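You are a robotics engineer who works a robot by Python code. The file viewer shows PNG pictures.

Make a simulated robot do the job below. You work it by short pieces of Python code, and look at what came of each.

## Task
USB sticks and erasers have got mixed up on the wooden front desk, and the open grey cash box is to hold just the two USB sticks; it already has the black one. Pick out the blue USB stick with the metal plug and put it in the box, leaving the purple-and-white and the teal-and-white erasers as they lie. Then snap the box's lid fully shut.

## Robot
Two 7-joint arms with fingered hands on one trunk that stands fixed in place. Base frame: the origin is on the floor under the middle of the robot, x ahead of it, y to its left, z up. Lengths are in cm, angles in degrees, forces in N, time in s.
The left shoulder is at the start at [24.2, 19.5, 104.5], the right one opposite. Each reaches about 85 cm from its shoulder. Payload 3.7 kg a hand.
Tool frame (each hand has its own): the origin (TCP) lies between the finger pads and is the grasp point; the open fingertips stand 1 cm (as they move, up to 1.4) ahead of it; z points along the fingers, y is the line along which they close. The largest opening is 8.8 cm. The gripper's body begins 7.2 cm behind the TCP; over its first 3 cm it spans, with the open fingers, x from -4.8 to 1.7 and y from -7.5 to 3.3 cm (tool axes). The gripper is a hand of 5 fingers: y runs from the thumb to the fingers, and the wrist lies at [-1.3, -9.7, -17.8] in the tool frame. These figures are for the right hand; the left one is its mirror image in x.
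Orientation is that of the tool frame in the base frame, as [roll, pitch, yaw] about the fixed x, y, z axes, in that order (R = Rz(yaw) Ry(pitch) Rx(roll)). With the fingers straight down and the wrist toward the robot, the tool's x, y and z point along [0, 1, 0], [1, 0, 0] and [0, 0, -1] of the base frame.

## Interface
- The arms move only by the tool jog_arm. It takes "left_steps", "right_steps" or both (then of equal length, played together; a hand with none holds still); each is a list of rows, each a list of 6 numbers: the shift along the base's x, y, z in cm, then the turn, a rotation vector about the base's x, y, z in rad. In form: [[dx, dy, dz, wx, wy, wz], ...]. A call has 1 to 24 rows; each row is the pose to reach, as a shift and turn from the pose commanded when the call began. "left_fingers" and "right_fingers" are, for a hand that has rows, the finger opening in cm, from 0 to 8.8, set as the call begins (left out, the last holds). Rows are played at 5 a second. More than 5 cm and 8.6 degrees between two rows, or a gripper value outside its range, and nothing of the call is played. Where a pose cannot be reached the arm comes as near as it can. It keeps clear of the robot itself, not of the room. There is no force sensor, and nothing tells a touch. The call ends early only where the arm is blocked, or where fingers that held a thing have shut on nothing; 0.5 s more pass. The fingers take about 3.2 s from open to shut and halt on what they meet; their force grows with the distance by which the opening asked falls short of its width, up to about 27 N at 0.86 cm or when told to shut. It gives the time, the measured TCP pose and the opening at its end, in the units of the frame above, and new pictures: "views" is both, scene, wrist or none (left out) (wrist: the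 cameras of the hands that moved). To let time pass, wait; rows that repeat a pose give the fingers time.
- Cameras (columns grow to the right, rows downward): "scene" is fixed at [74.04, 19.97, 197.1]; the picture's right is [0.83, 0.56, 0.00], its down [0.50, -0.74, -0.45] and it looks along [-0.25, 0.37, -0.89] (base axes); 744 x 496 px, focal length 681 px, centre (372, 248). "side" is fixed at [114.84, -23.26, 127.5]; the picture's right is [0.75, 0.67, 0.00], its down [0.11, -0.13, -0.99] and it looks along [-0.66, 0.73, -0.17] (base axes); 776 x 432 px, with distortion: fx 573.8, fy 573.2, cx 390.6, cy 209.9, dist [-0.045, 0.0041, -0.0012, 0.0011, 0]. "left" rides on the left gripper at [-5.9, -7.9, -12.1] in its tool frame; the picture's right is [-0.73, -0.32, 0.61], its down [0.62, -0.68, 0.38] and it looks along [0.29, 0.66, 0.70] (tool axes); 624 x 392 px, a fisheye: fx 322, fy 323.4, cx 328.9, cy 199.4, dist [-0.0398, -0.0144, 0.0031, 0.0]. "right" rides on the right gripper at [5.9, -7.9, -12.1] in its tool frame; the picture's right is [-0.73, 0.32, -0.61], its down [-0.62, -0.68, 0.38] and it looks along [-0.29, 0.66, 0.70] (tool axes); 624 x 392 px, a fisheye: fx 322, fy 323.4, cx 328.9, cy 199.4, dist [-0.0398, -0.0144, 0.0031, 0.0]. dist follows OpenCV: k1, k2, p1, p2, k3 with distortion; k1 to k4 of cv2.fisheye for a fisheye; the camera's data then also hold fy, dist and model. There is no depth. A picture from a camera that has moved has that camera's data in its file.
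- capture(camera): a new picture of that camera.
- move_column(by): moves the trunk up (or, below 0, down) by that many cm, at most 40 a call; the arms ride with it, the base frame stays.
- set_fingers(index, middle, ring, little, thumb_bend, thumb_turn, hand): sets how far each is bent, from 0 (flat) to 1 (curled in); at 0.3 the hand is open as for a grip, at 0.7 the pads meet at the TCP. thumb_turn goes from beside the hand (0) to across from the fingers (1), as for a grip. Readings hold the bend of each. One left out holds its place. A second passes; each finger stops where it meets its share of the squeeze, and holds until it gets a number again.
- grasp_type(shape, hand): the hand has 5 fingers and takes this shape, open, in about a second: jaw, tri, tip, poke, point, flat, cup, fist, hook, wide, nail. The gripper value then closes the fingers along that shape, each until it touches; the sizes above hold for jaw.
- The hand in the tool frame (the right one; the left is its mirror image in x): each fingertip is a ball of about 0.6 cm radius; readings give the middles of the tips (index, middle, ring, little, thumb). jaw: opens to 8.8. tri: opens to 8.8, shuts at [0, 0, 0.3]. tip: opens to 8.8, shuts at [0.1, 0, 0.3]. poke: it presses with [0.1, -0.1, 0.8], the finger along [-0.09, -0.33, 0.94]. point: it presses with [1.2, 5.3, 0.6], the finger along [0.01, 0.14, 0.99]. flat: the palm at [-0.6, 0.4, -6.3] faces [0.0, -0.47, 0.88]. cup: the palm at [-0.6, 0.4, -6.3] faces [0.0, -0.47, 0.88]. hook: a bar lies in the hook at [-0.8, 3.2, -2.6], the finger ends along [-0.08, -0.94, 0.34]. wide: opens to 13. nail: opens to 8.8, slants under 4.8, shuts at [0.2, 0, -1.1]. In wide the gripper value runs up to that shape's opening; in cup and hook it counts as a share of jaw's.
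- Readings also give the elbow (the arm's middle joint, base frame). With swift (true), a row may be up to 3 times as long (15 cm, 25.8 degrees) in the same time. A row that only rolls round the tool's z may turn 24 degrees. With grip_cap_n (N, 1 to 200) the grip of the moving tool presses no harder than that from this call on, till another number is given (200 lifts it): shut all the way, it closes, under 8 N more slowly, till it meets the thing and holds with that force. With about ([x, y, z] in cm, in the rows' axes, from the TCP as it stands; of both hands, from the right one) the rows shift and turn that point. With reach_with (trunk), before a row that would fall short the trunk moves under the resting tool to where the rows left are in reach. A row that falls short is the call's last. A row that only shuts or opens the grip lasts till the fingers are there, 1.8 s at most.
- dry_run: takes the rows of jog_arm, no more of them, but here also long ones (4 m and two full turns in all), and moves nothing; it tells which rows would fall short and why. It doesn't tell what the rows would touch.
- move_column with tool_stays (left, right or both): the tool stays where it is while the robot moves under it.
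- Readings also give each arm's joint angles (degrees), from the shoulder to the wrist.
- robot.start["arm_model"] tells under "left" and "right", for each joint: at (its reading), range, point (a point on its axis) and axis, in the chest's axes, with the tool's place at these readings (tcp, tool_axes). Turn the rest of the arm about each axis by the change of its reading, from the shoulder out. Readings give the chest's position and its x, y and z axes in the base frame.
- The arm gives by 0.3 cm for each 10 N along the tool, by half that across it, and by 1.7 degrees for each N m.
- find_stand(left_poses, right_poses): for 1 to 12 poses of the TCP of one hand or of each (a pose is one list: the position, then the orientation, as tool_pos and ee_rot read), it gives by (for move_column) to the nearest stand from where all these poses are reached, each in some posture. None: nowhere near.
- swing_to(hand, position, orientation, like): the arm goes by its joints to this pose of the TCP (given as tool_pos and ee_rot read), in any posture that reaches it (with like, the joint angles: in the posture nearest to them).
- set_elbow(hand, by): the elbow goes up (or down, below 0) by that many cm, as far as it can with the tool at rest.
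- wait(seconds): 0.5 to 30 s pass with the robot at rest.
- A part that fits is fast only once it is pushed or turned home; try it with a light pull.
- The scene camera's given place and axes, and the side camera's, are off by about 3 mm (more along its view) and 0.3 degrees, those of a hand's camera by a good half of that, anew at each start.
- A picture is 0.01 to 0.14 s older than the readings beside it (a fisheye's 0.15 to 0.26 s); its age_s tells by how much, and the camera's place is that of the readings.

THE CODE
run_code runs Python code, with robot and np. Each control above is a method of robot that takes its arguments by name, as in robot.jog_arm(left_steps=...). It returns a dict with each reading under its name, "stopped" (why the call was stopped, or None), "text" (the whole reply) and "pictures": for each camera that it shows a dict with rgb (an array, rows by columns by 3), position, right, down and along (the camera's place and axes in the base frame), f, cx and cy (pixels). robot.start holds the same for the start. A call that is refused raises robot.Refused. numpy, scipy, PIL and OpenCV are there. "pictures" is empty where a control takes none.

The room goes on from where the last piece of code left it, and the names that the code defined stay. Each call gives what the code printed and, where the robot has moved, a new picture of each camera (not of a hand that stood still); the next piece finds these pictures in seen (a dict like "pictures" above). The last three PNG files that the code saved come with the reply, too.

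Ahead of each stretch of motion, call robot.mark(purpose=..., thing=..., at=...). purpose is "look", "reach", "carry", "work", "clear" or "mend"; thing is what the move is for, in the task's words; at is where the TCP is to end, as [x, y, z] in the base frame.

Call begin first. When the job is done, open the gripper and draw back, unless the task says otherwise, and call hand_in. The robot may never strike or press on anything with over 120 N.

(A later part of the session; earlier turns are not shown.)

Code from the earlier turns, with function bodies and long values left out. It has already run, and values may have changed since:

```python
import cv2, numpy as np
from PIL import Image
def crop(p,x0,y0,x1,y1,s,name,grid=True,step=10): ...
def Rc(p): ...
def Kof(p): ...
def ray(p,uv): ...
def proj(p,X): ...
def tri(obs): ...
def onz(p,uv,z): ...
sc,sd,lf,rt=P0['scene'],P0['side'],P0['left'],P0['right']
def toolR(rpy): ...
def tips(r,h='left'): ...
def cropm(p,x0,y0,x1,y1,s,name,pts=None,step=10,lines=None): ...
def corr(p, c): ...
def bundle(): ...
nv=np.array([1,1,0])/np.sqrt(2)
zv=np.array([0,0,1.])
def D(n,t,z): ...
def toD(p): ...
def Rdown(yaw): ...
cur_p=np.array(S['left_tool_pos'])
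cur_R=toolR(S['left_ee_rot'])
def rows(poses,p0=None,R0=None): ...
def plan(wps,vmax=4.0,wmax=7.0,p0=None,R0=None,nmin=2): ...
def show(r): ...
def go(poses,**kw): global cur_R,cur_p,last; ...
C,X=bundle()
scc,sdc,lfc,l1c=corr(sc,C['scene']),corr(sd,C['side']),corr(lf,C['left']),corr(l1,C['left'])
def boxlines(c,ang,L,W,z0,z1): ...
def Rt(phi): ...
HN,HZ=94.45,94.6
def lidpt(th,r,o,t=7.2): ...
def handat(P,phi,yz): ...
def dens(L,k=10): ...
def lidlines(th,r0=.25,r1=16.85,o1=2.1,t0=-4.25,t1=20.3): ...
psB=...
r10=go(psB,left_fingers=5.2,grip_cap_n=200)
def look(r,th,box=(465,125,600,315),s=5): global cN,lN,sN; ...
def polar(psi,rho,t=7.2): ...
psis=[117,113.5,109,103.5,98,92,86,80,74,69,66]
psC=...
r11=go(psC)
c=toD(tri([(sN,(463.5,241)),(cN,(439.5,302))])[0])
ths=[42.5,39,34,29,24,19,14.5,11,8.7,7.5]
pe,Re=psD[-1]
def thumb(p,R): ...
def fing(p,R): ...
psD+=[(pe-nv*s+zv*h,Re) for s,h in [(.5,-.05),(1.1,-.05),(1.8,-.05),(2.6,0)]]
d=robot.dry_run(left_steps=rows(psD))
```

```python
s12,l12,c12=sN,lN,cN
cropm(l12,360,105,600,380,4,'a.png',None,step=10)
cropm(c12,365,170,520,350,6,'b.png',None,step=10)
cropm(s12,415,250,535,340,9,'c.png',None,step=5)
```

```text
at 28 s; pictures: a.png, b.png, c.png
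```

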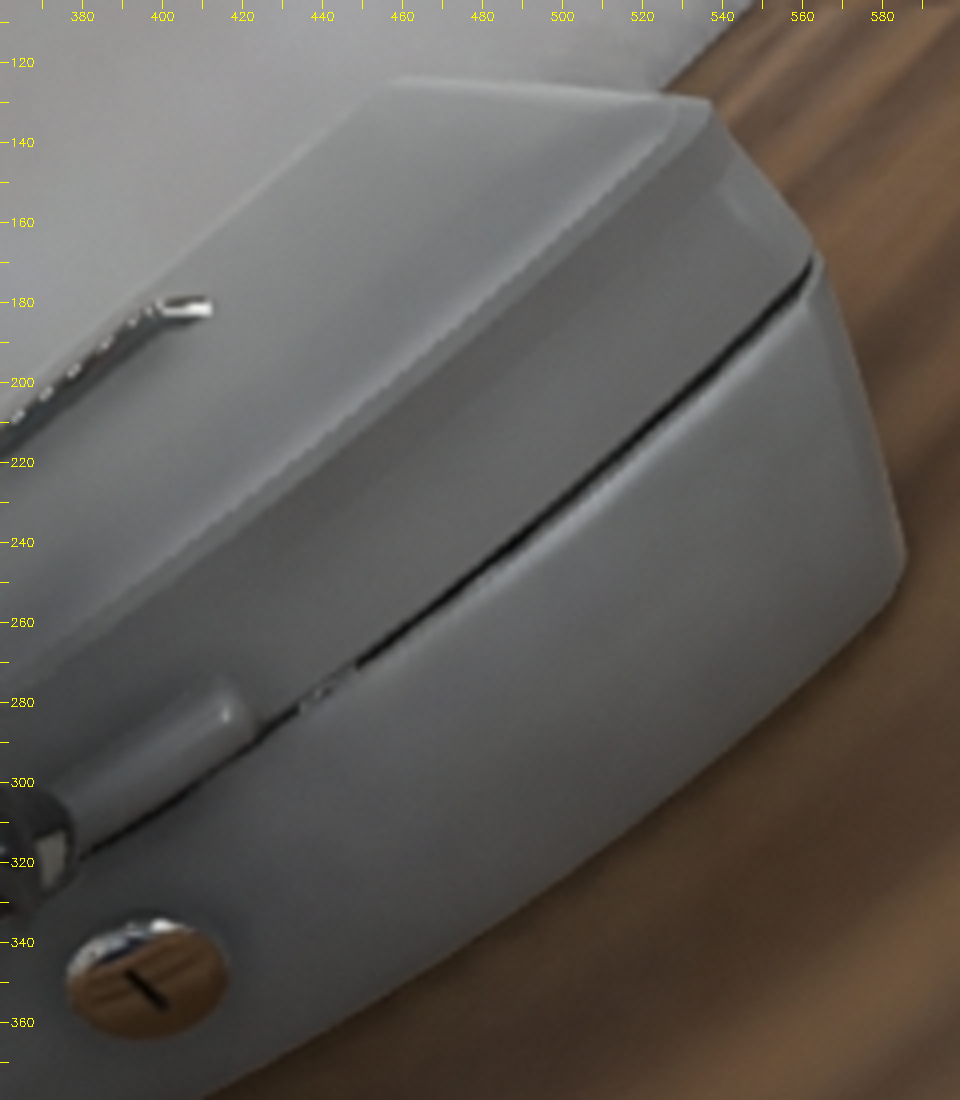

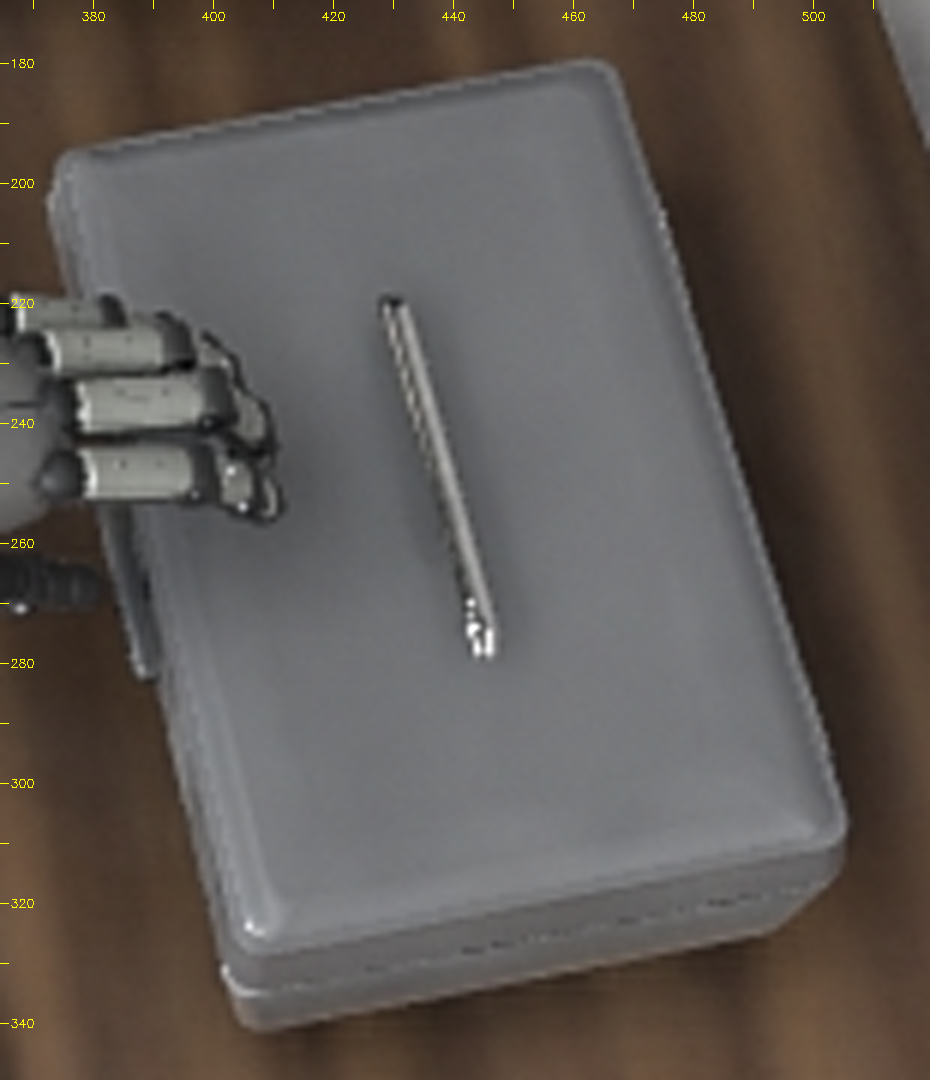

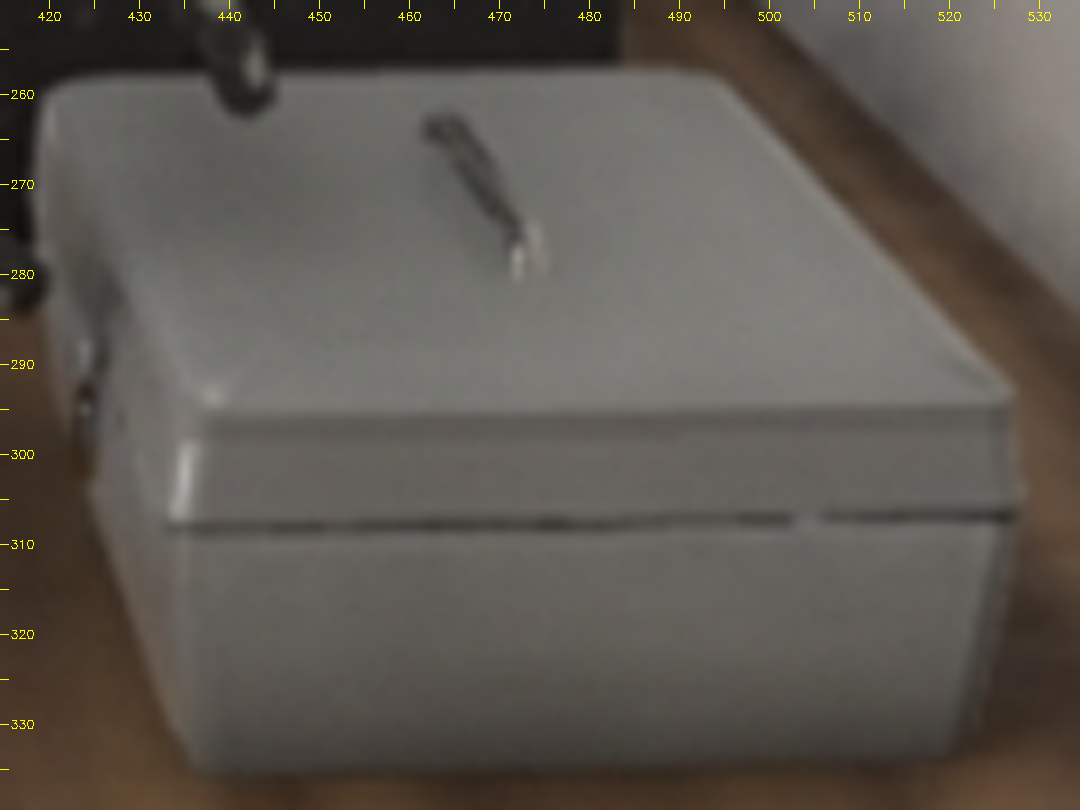

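```python
h,e=tri([(l12,(412,181.5)),(s12,(473,281)),(c12,(445,278.5))]); print(toD(h),e)
h2,e=tri([(l12,(524,131)),(s12,(438,293.3)),(c12,(407,324))]); print(toD(h2),e)
def onn(p,uv,n):
    o,d=ray(p,uv); return toD(o+d*(n-o@nv)/(d@nv))
print('lock',onn(l12,(396,351),77.4),'seam',onn(l12,(500,231),77.6),onn(l12,(503,234),77.6),'top edge',onn(l12,(450,205),78.2))
def seam(p):
    g=cv2.cvtColor(p['rgb'],cv2.COLOR_RGB2GRAY).astype(float); out=[]
    for x in (440,452,464,476,488,512,520):
        col=g[302:314,x-3:x+4].mean(1); base=np.linspace(col[:2].mean(),col[-2:].mean(),12); w=np.clip(base-col,0,None)
        out.append((x,round(302+(w*np.arange(12)).sum()/w.sum(),2),round(w.sum(),0)))
    return out
print(seam(s12))
ztop=97.15
psE=plan([handat(D(80.3,7.5,99.3),25,(3.2,.3)),handat(D(80.2,7.5,ztop+.6+.5),10,(3.2,.3))],vmax=1.5,wmax=6.5)
for p,R_ in psE: print(toD(p),toD(thumb(p,R_)),toD(fing(p,R_)),toD(p+R_@np.array([1.3,-9.7,-17.8])))
print(robot.dry_run(left_steps=rows(psE+[handat(D(80.2,7.5,ztop-.4),10,(3.2,.3))]))['text'])
```

```text
[85.79  2.57 97.28] [[-0.8, 0.5], [0.2, -0.1], [-0.1, 0.5]]
[78.35 -3.68 97.07] [[-1.6, 0.9], [-0.6, -0.1], [0.6, 0.6]]
lock [77.4   8.02 92.19] seam [77.6   0.15 94.37] [77.6   0.11 94.14] top edge [78.2   1.33 96.77]
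[(440, np.float64(308.04), np.float64(46.0)), (452, np.float64(308.07), np.float64(39.0)), (464, np.float64(307.75), np.float64(51.0)), (476, np.float64(307.77), np.float64(57.0)), (488, np.float64(307.29), np.float64(34.0)), (512, np.float64(306.83), np.float64(44.0)), (520, np.float64(306.73), np.float64(47.0))]
[77.92  7.23 98.1 ] [75.67  7.23 95.82] [ 80.51   7.23 100.01] [ 58.83   8.53 104.9 ]
[77.75  7.31 98.16] [75.37  7.31 96.02] [80.45  7.31 99.9 ] [ 59.11   8.61 106.12]
[77.5   7.43 98.2 ] [74.91  7.43 96.32] [80.37  7.43 99.67] [ 59.78   8.73 108.04]
[77.31  7.49 98.22] [74.54  7.49 96.61] [80.31  7.49 99.38] [ 60.69   8.79 109.82]
[77.17  7.51 98.2 ] [74.25  7.51 96.88] [80.27  7.51 99.04] [ 61.83   8.81 111.44]
[77.06  7.52 98.1 ] [74.01  7.52 97.09] [80.23  7.52 98.62] [ 63.15   8.82 112.85]
[77.01  7.51 98.02] [73.91  7.51 97.2 ] [80.21  7.51 98.35] [ 64.04   8.81 113.6 ]
[77.    7.5  97.99] [73.88  7.5  97.24] [80.2   7.5  98.25] [ 64.35   8.8  113.83]
every row is in reach
left fingertips at the last pose, as now bent (base frame): [[51.8, 61.8, 96.8], [50.9, 62.7, 96.8], [49.8, 63.7, 97.1], [48.9, 64.6, 98.2], [47.1, 57.7, 95.8]]
at 28 s; pictures: scene, side
```

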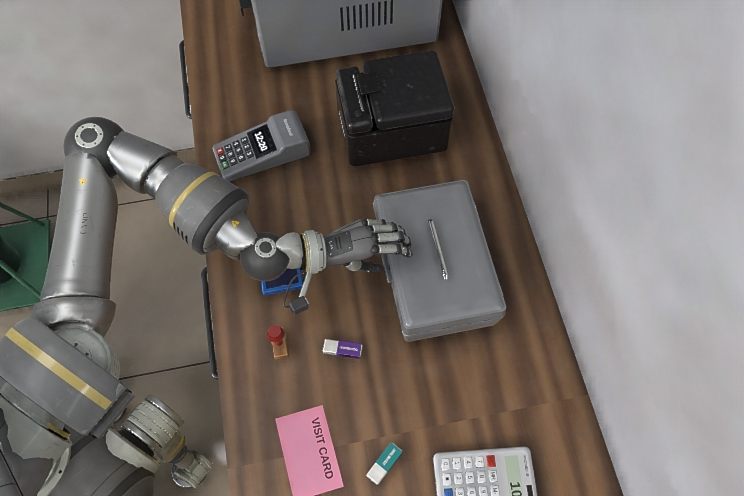

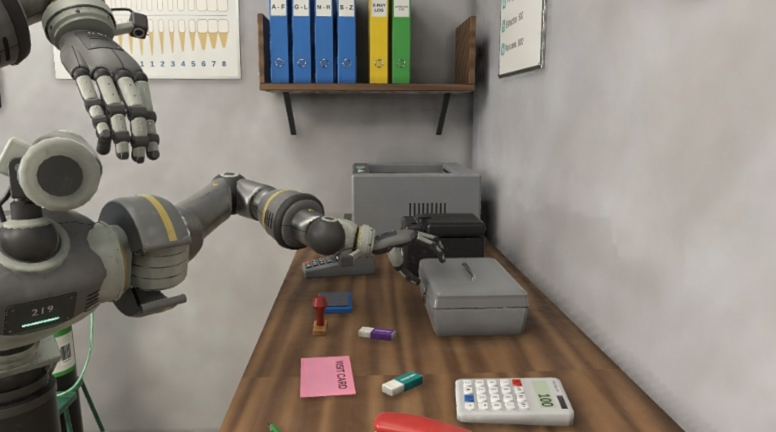

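```python
press=[handat(D(80.2,7.5,z),10,(3.2,.3)) for z in (97.9,97.55,97.2,96.85)]
robot.mark(purpose='work',thing="cash box's lid",at=[float(v) for v in press[-1][0]])
r13=go(psE+press)
look(r13,0,box=(390,230,550,345),s=7)
cropm(sN,415,250,535,340,9,'a.png',None,step=5)
print(seam(sN)); print('deflection',toD(np.array(r13['left_tool_pos'])-cur_p))
```

```text
cmd [49.14 59.75 96.59] rows 12
stopped None
time_s 30.5
left_tool_pos [49.31, 59.85, 97.5]
left_ee_rot [168.7, -0.1, 134.9]
left_gripper_width 5.24
left_bend [0.46, 0.46, 0.47, 0.47, 0.47, 1.0]
left_fingertips [[-0.53, 3.19, 0.31], [0.91, 3.36, 0.25], [2.28, 3.21, -0.04], [3.62, 3.4, -1.17], [0.04, -3.2, 0.37]]
left_joint angles [86.8, 134.0, -57.6, 121.7, 70.0, -40.8, 63.5]
left_elbow [9.89, 45.02, 120.35]
chest position [22.63, -0.06, 105.99]
tips D [[80.38, 6.92, 97.82], [80.53, 8.36, 97.91], [80.33, 9.73, 98.17], [80.3, 11.06, 99.32], [74.12, 7.5, 96.51]]
[(440, np.float64(308.1), np.float64(43.0)), (452, np.float64(308.04), np.float64(40.0)), (464, np.float64(307.73), np.float64(49.0)), (476, np.float64(307.79), np.float64(57.0)), (488, np.float64(307.27), np.float64(36.0)), (512, np.float64(306.84), np.float64(43.0)), (520, np.float64(306.71), np.float64(46.0))]
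deflection [ 0.19 -0.05  0.91]
at 31 s; pictures: scene, left, side, a.png
```

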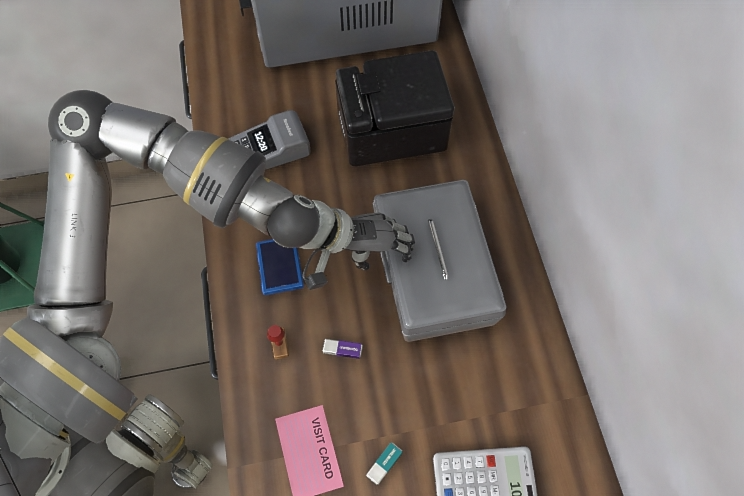

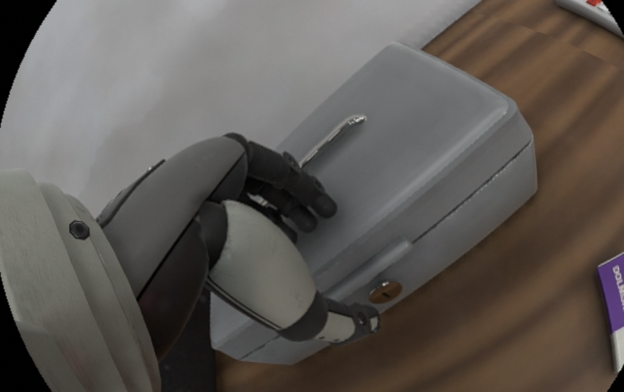

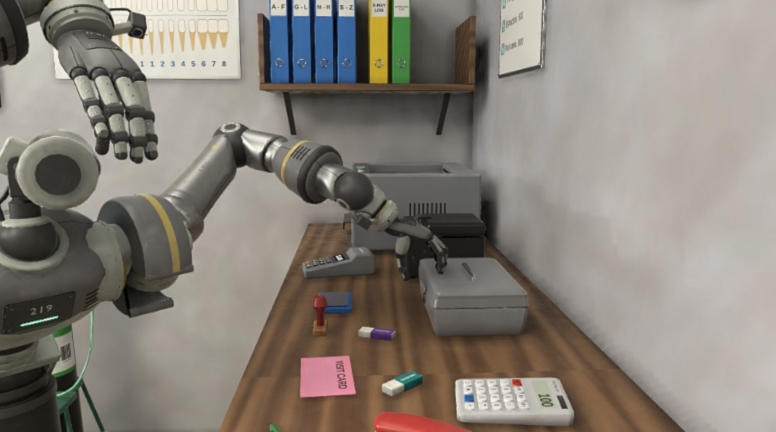

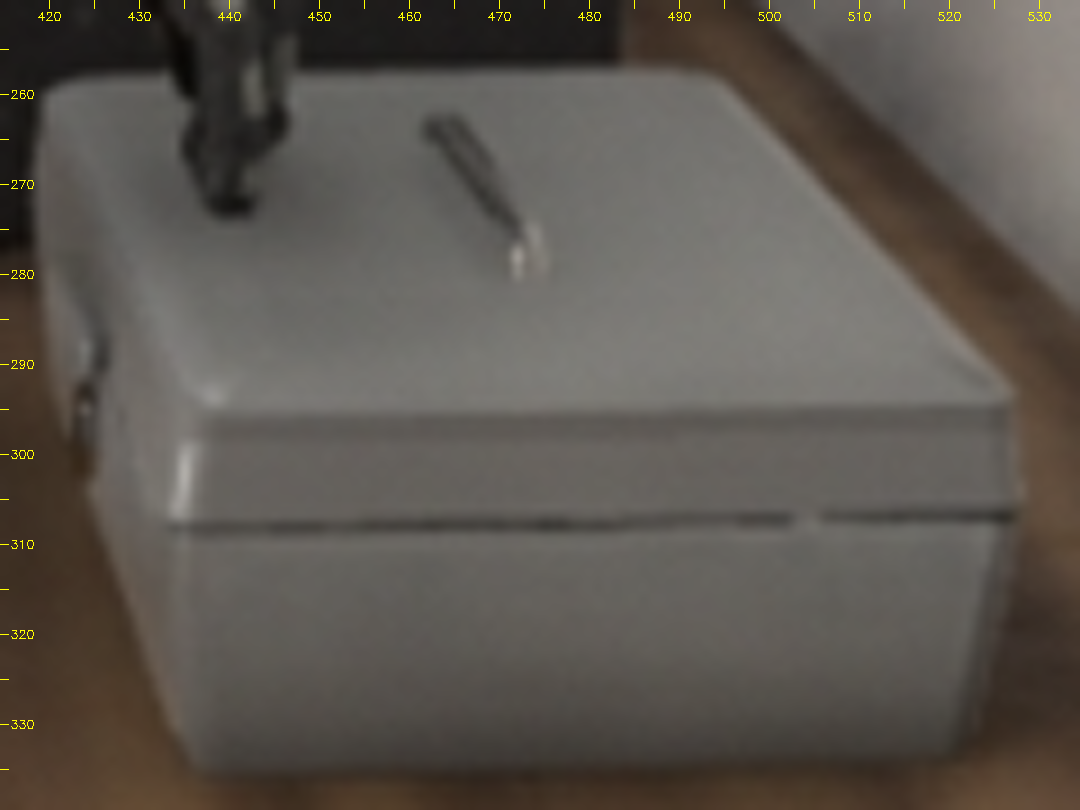

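```python
s13=sN
up=(cur_p+zv*1.5,cur_R)
psF=[up,(cur_p+zv*3.4-nv*.2,Rt(10)),(cur_p+zv*5.8-nv*1.2,Rt(9)),(cur_p+zv*8.2-nv*3.2,Rt(8)),(cur_p+zv*10.3-nv*5.5,Rt(7)),(cur_p+zv*12-nv*7.6,Rt(6)),(cur_p+zv*13-nv*9,Rt(5.3)),(cur_p+zv*13.4-nv*9.5,Rt(5))]
d=robot.dry_run(left_steps=rows(psF)); print(d['text'])
if d['text'].startswith('every'):
    robot.mark(purpose='clear',thing="cash box's lid",at=[float(v) for v in psF[-1][0]])
    r14=go(psF,left_fingers=8.8)
    look(r14,0)
    cropm(sN,415,250,535,340,9,'a.png',None,step=5); print(seam(sN))
    Image.fromarray(cv2.resize(np.hstack([sc['rgb'][100:496,200:580],cN['rgb'][100:496,200:580]]),None,fx=1.8,fy=1.8)).save('b.png')
    def shift(a,b,x0,y0,x1,y1):
        A=cv2.cvtColor(a['rgb'],cv2.COLOR_RGB2GRAY)[y0:y1,x0:x1].astype(np.float32); B=cv2.cvtColor(b['rgb'],cv2.COLOR_RGB2GRAY)[y0:y1,x0:x1].astype(np.float32)
        return cv2.findTransformECC(A,B,np.eye(2,3,dtype=np.float32),cv2.MOTION_TRANSLATION)[1][:,2].round(2)
    print('lid corner pressed vs free',shift(s13,sN,426,286,452,306),'purple',shift(sc,cN,315,332,370,364),'teal',shift(sc,cN,358,436,410,490),'stamp',shift(sc,cN,258,318,296,365))
```

```text
every row is in reach
left fingertips at the last pose, as now bent (base frame): [[45.1, 55.0, 110.0], [44.2, 56.1, 110.1], [43.1, 57.0, 110.3], [42.3, 58.0, 111.4], [40.3, 50.9, 109.4]]
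cmd [ 42.42  53.03 109.99] rows 8
stopped None
time_s 32.7
left_tool_pos [42.52, 53.06, 109.98]
left_ee_rot [175.1, -0.1, 135.0]
left_gripper_width 8.23
left_bend [0.33, 0.3, 0.3, 0.34, 0.34, 0.98]
left_fingertips [[-0.54, 4.65, 0.29], [0.98, 5.04, 0.3], [2.29, 5.09, -0.04], [3.42, 4.47, -1.51], [-0.03, -4.94, 0.05]]
left_joint angles [108.5, 133.3, -37.2, 122.7, 93.8, -80.0, 45.1]
left_elbow [5.34, 45.11, 115.08]
chest position [22.74, 0.01, 105.97]
tips D [[72.24, 6.91, 110.09], [72.63, 8.43, 110.11], [72.65, 9.74, 110.46], [71.91, 10.87, 111.87], [62.67, 7.42, 109.51]]
[(440, np.float64(308.05), np.float64(47.0)), (452, np.float64(307.92), np.float64(41.0)), (464, np.float64(307.76), np.float64(50.0)), (476, np.float64(307.78), np.float64(58.0)), (488, np.float64(307.3), np.float64(35.0)), (512, np.float64(306.87), np.float64(42.0)), (520, np.float64(306.75), np.float64(46.0))]
lid corner pressed vs free [-0.   -0.03] purple [ 0.01 -0.02] teal [ 0.01 -0.01] stamp [-0.04  0.  ]
at 33 s; pictures: scene, left, side, a.png, b.png
```

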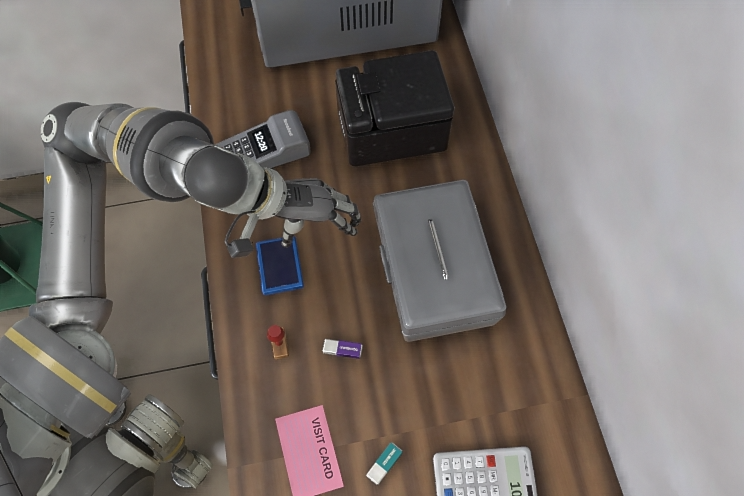

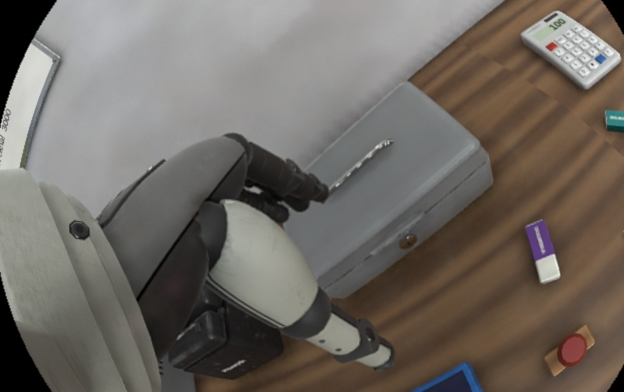

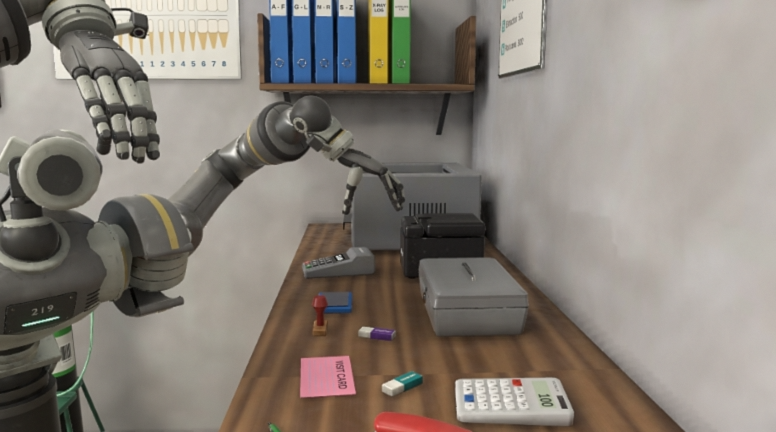

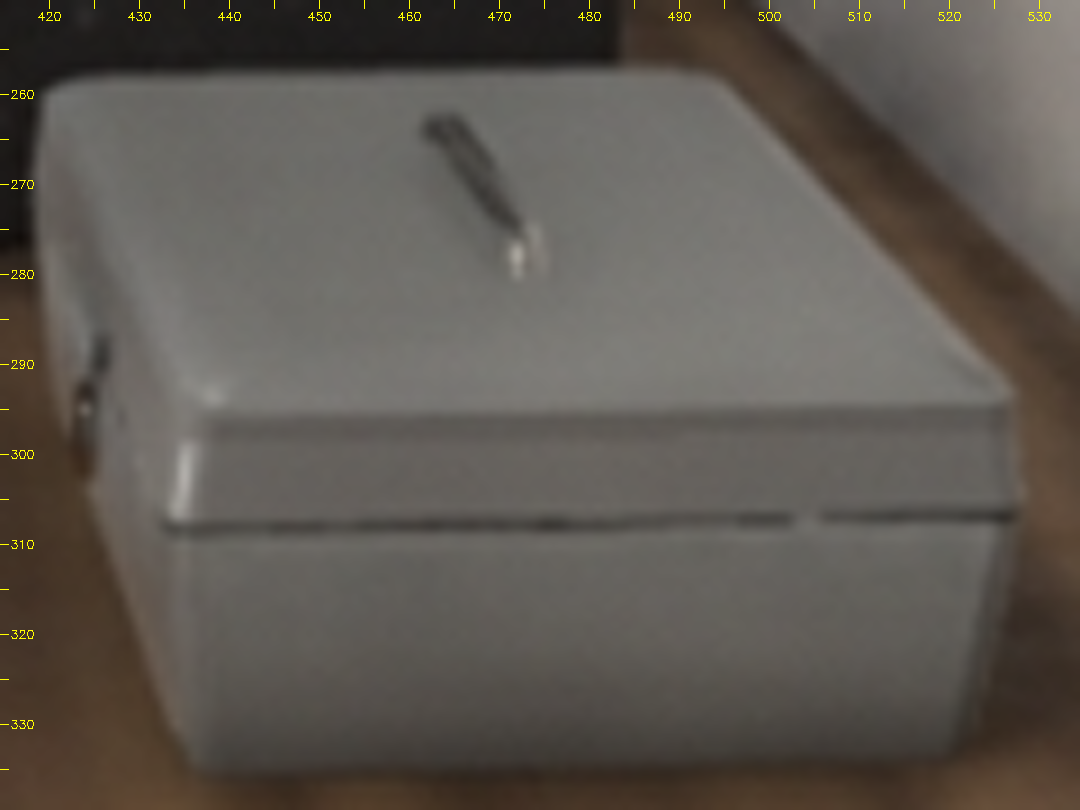

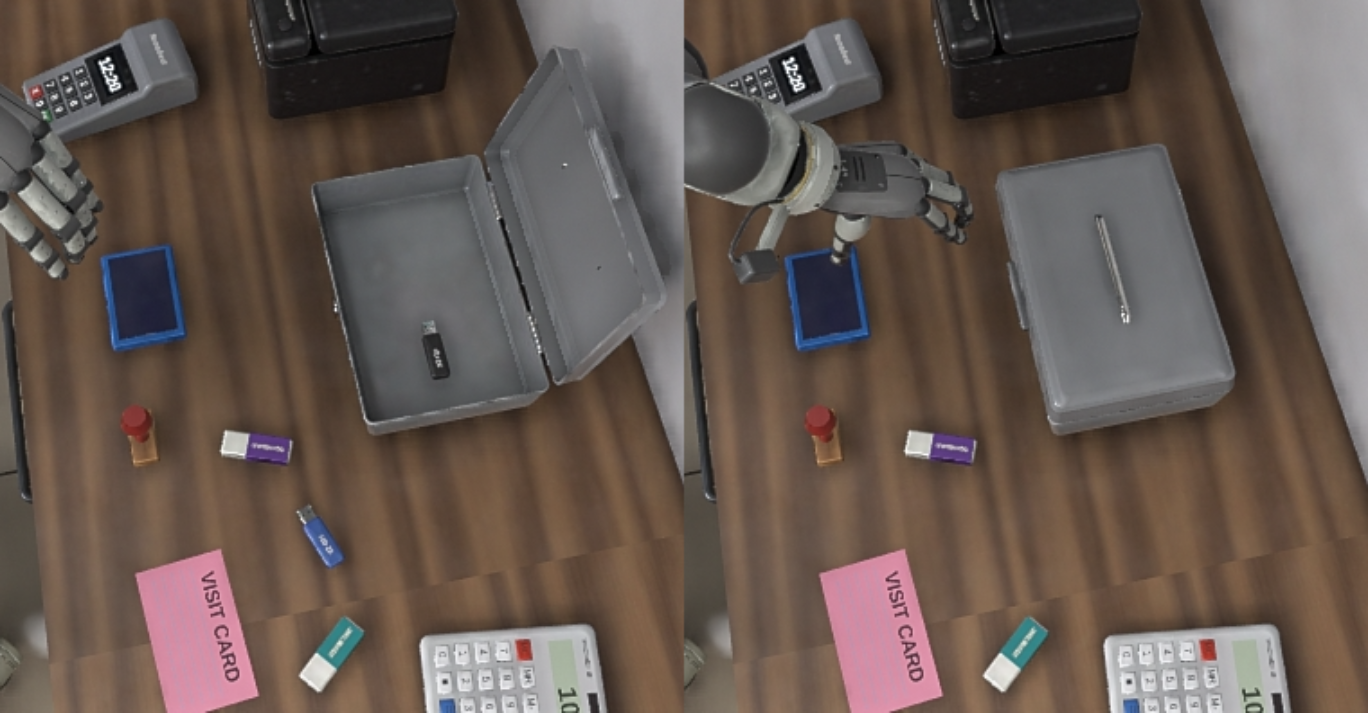

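Request:
hand_in()

```text
Handed in.
```

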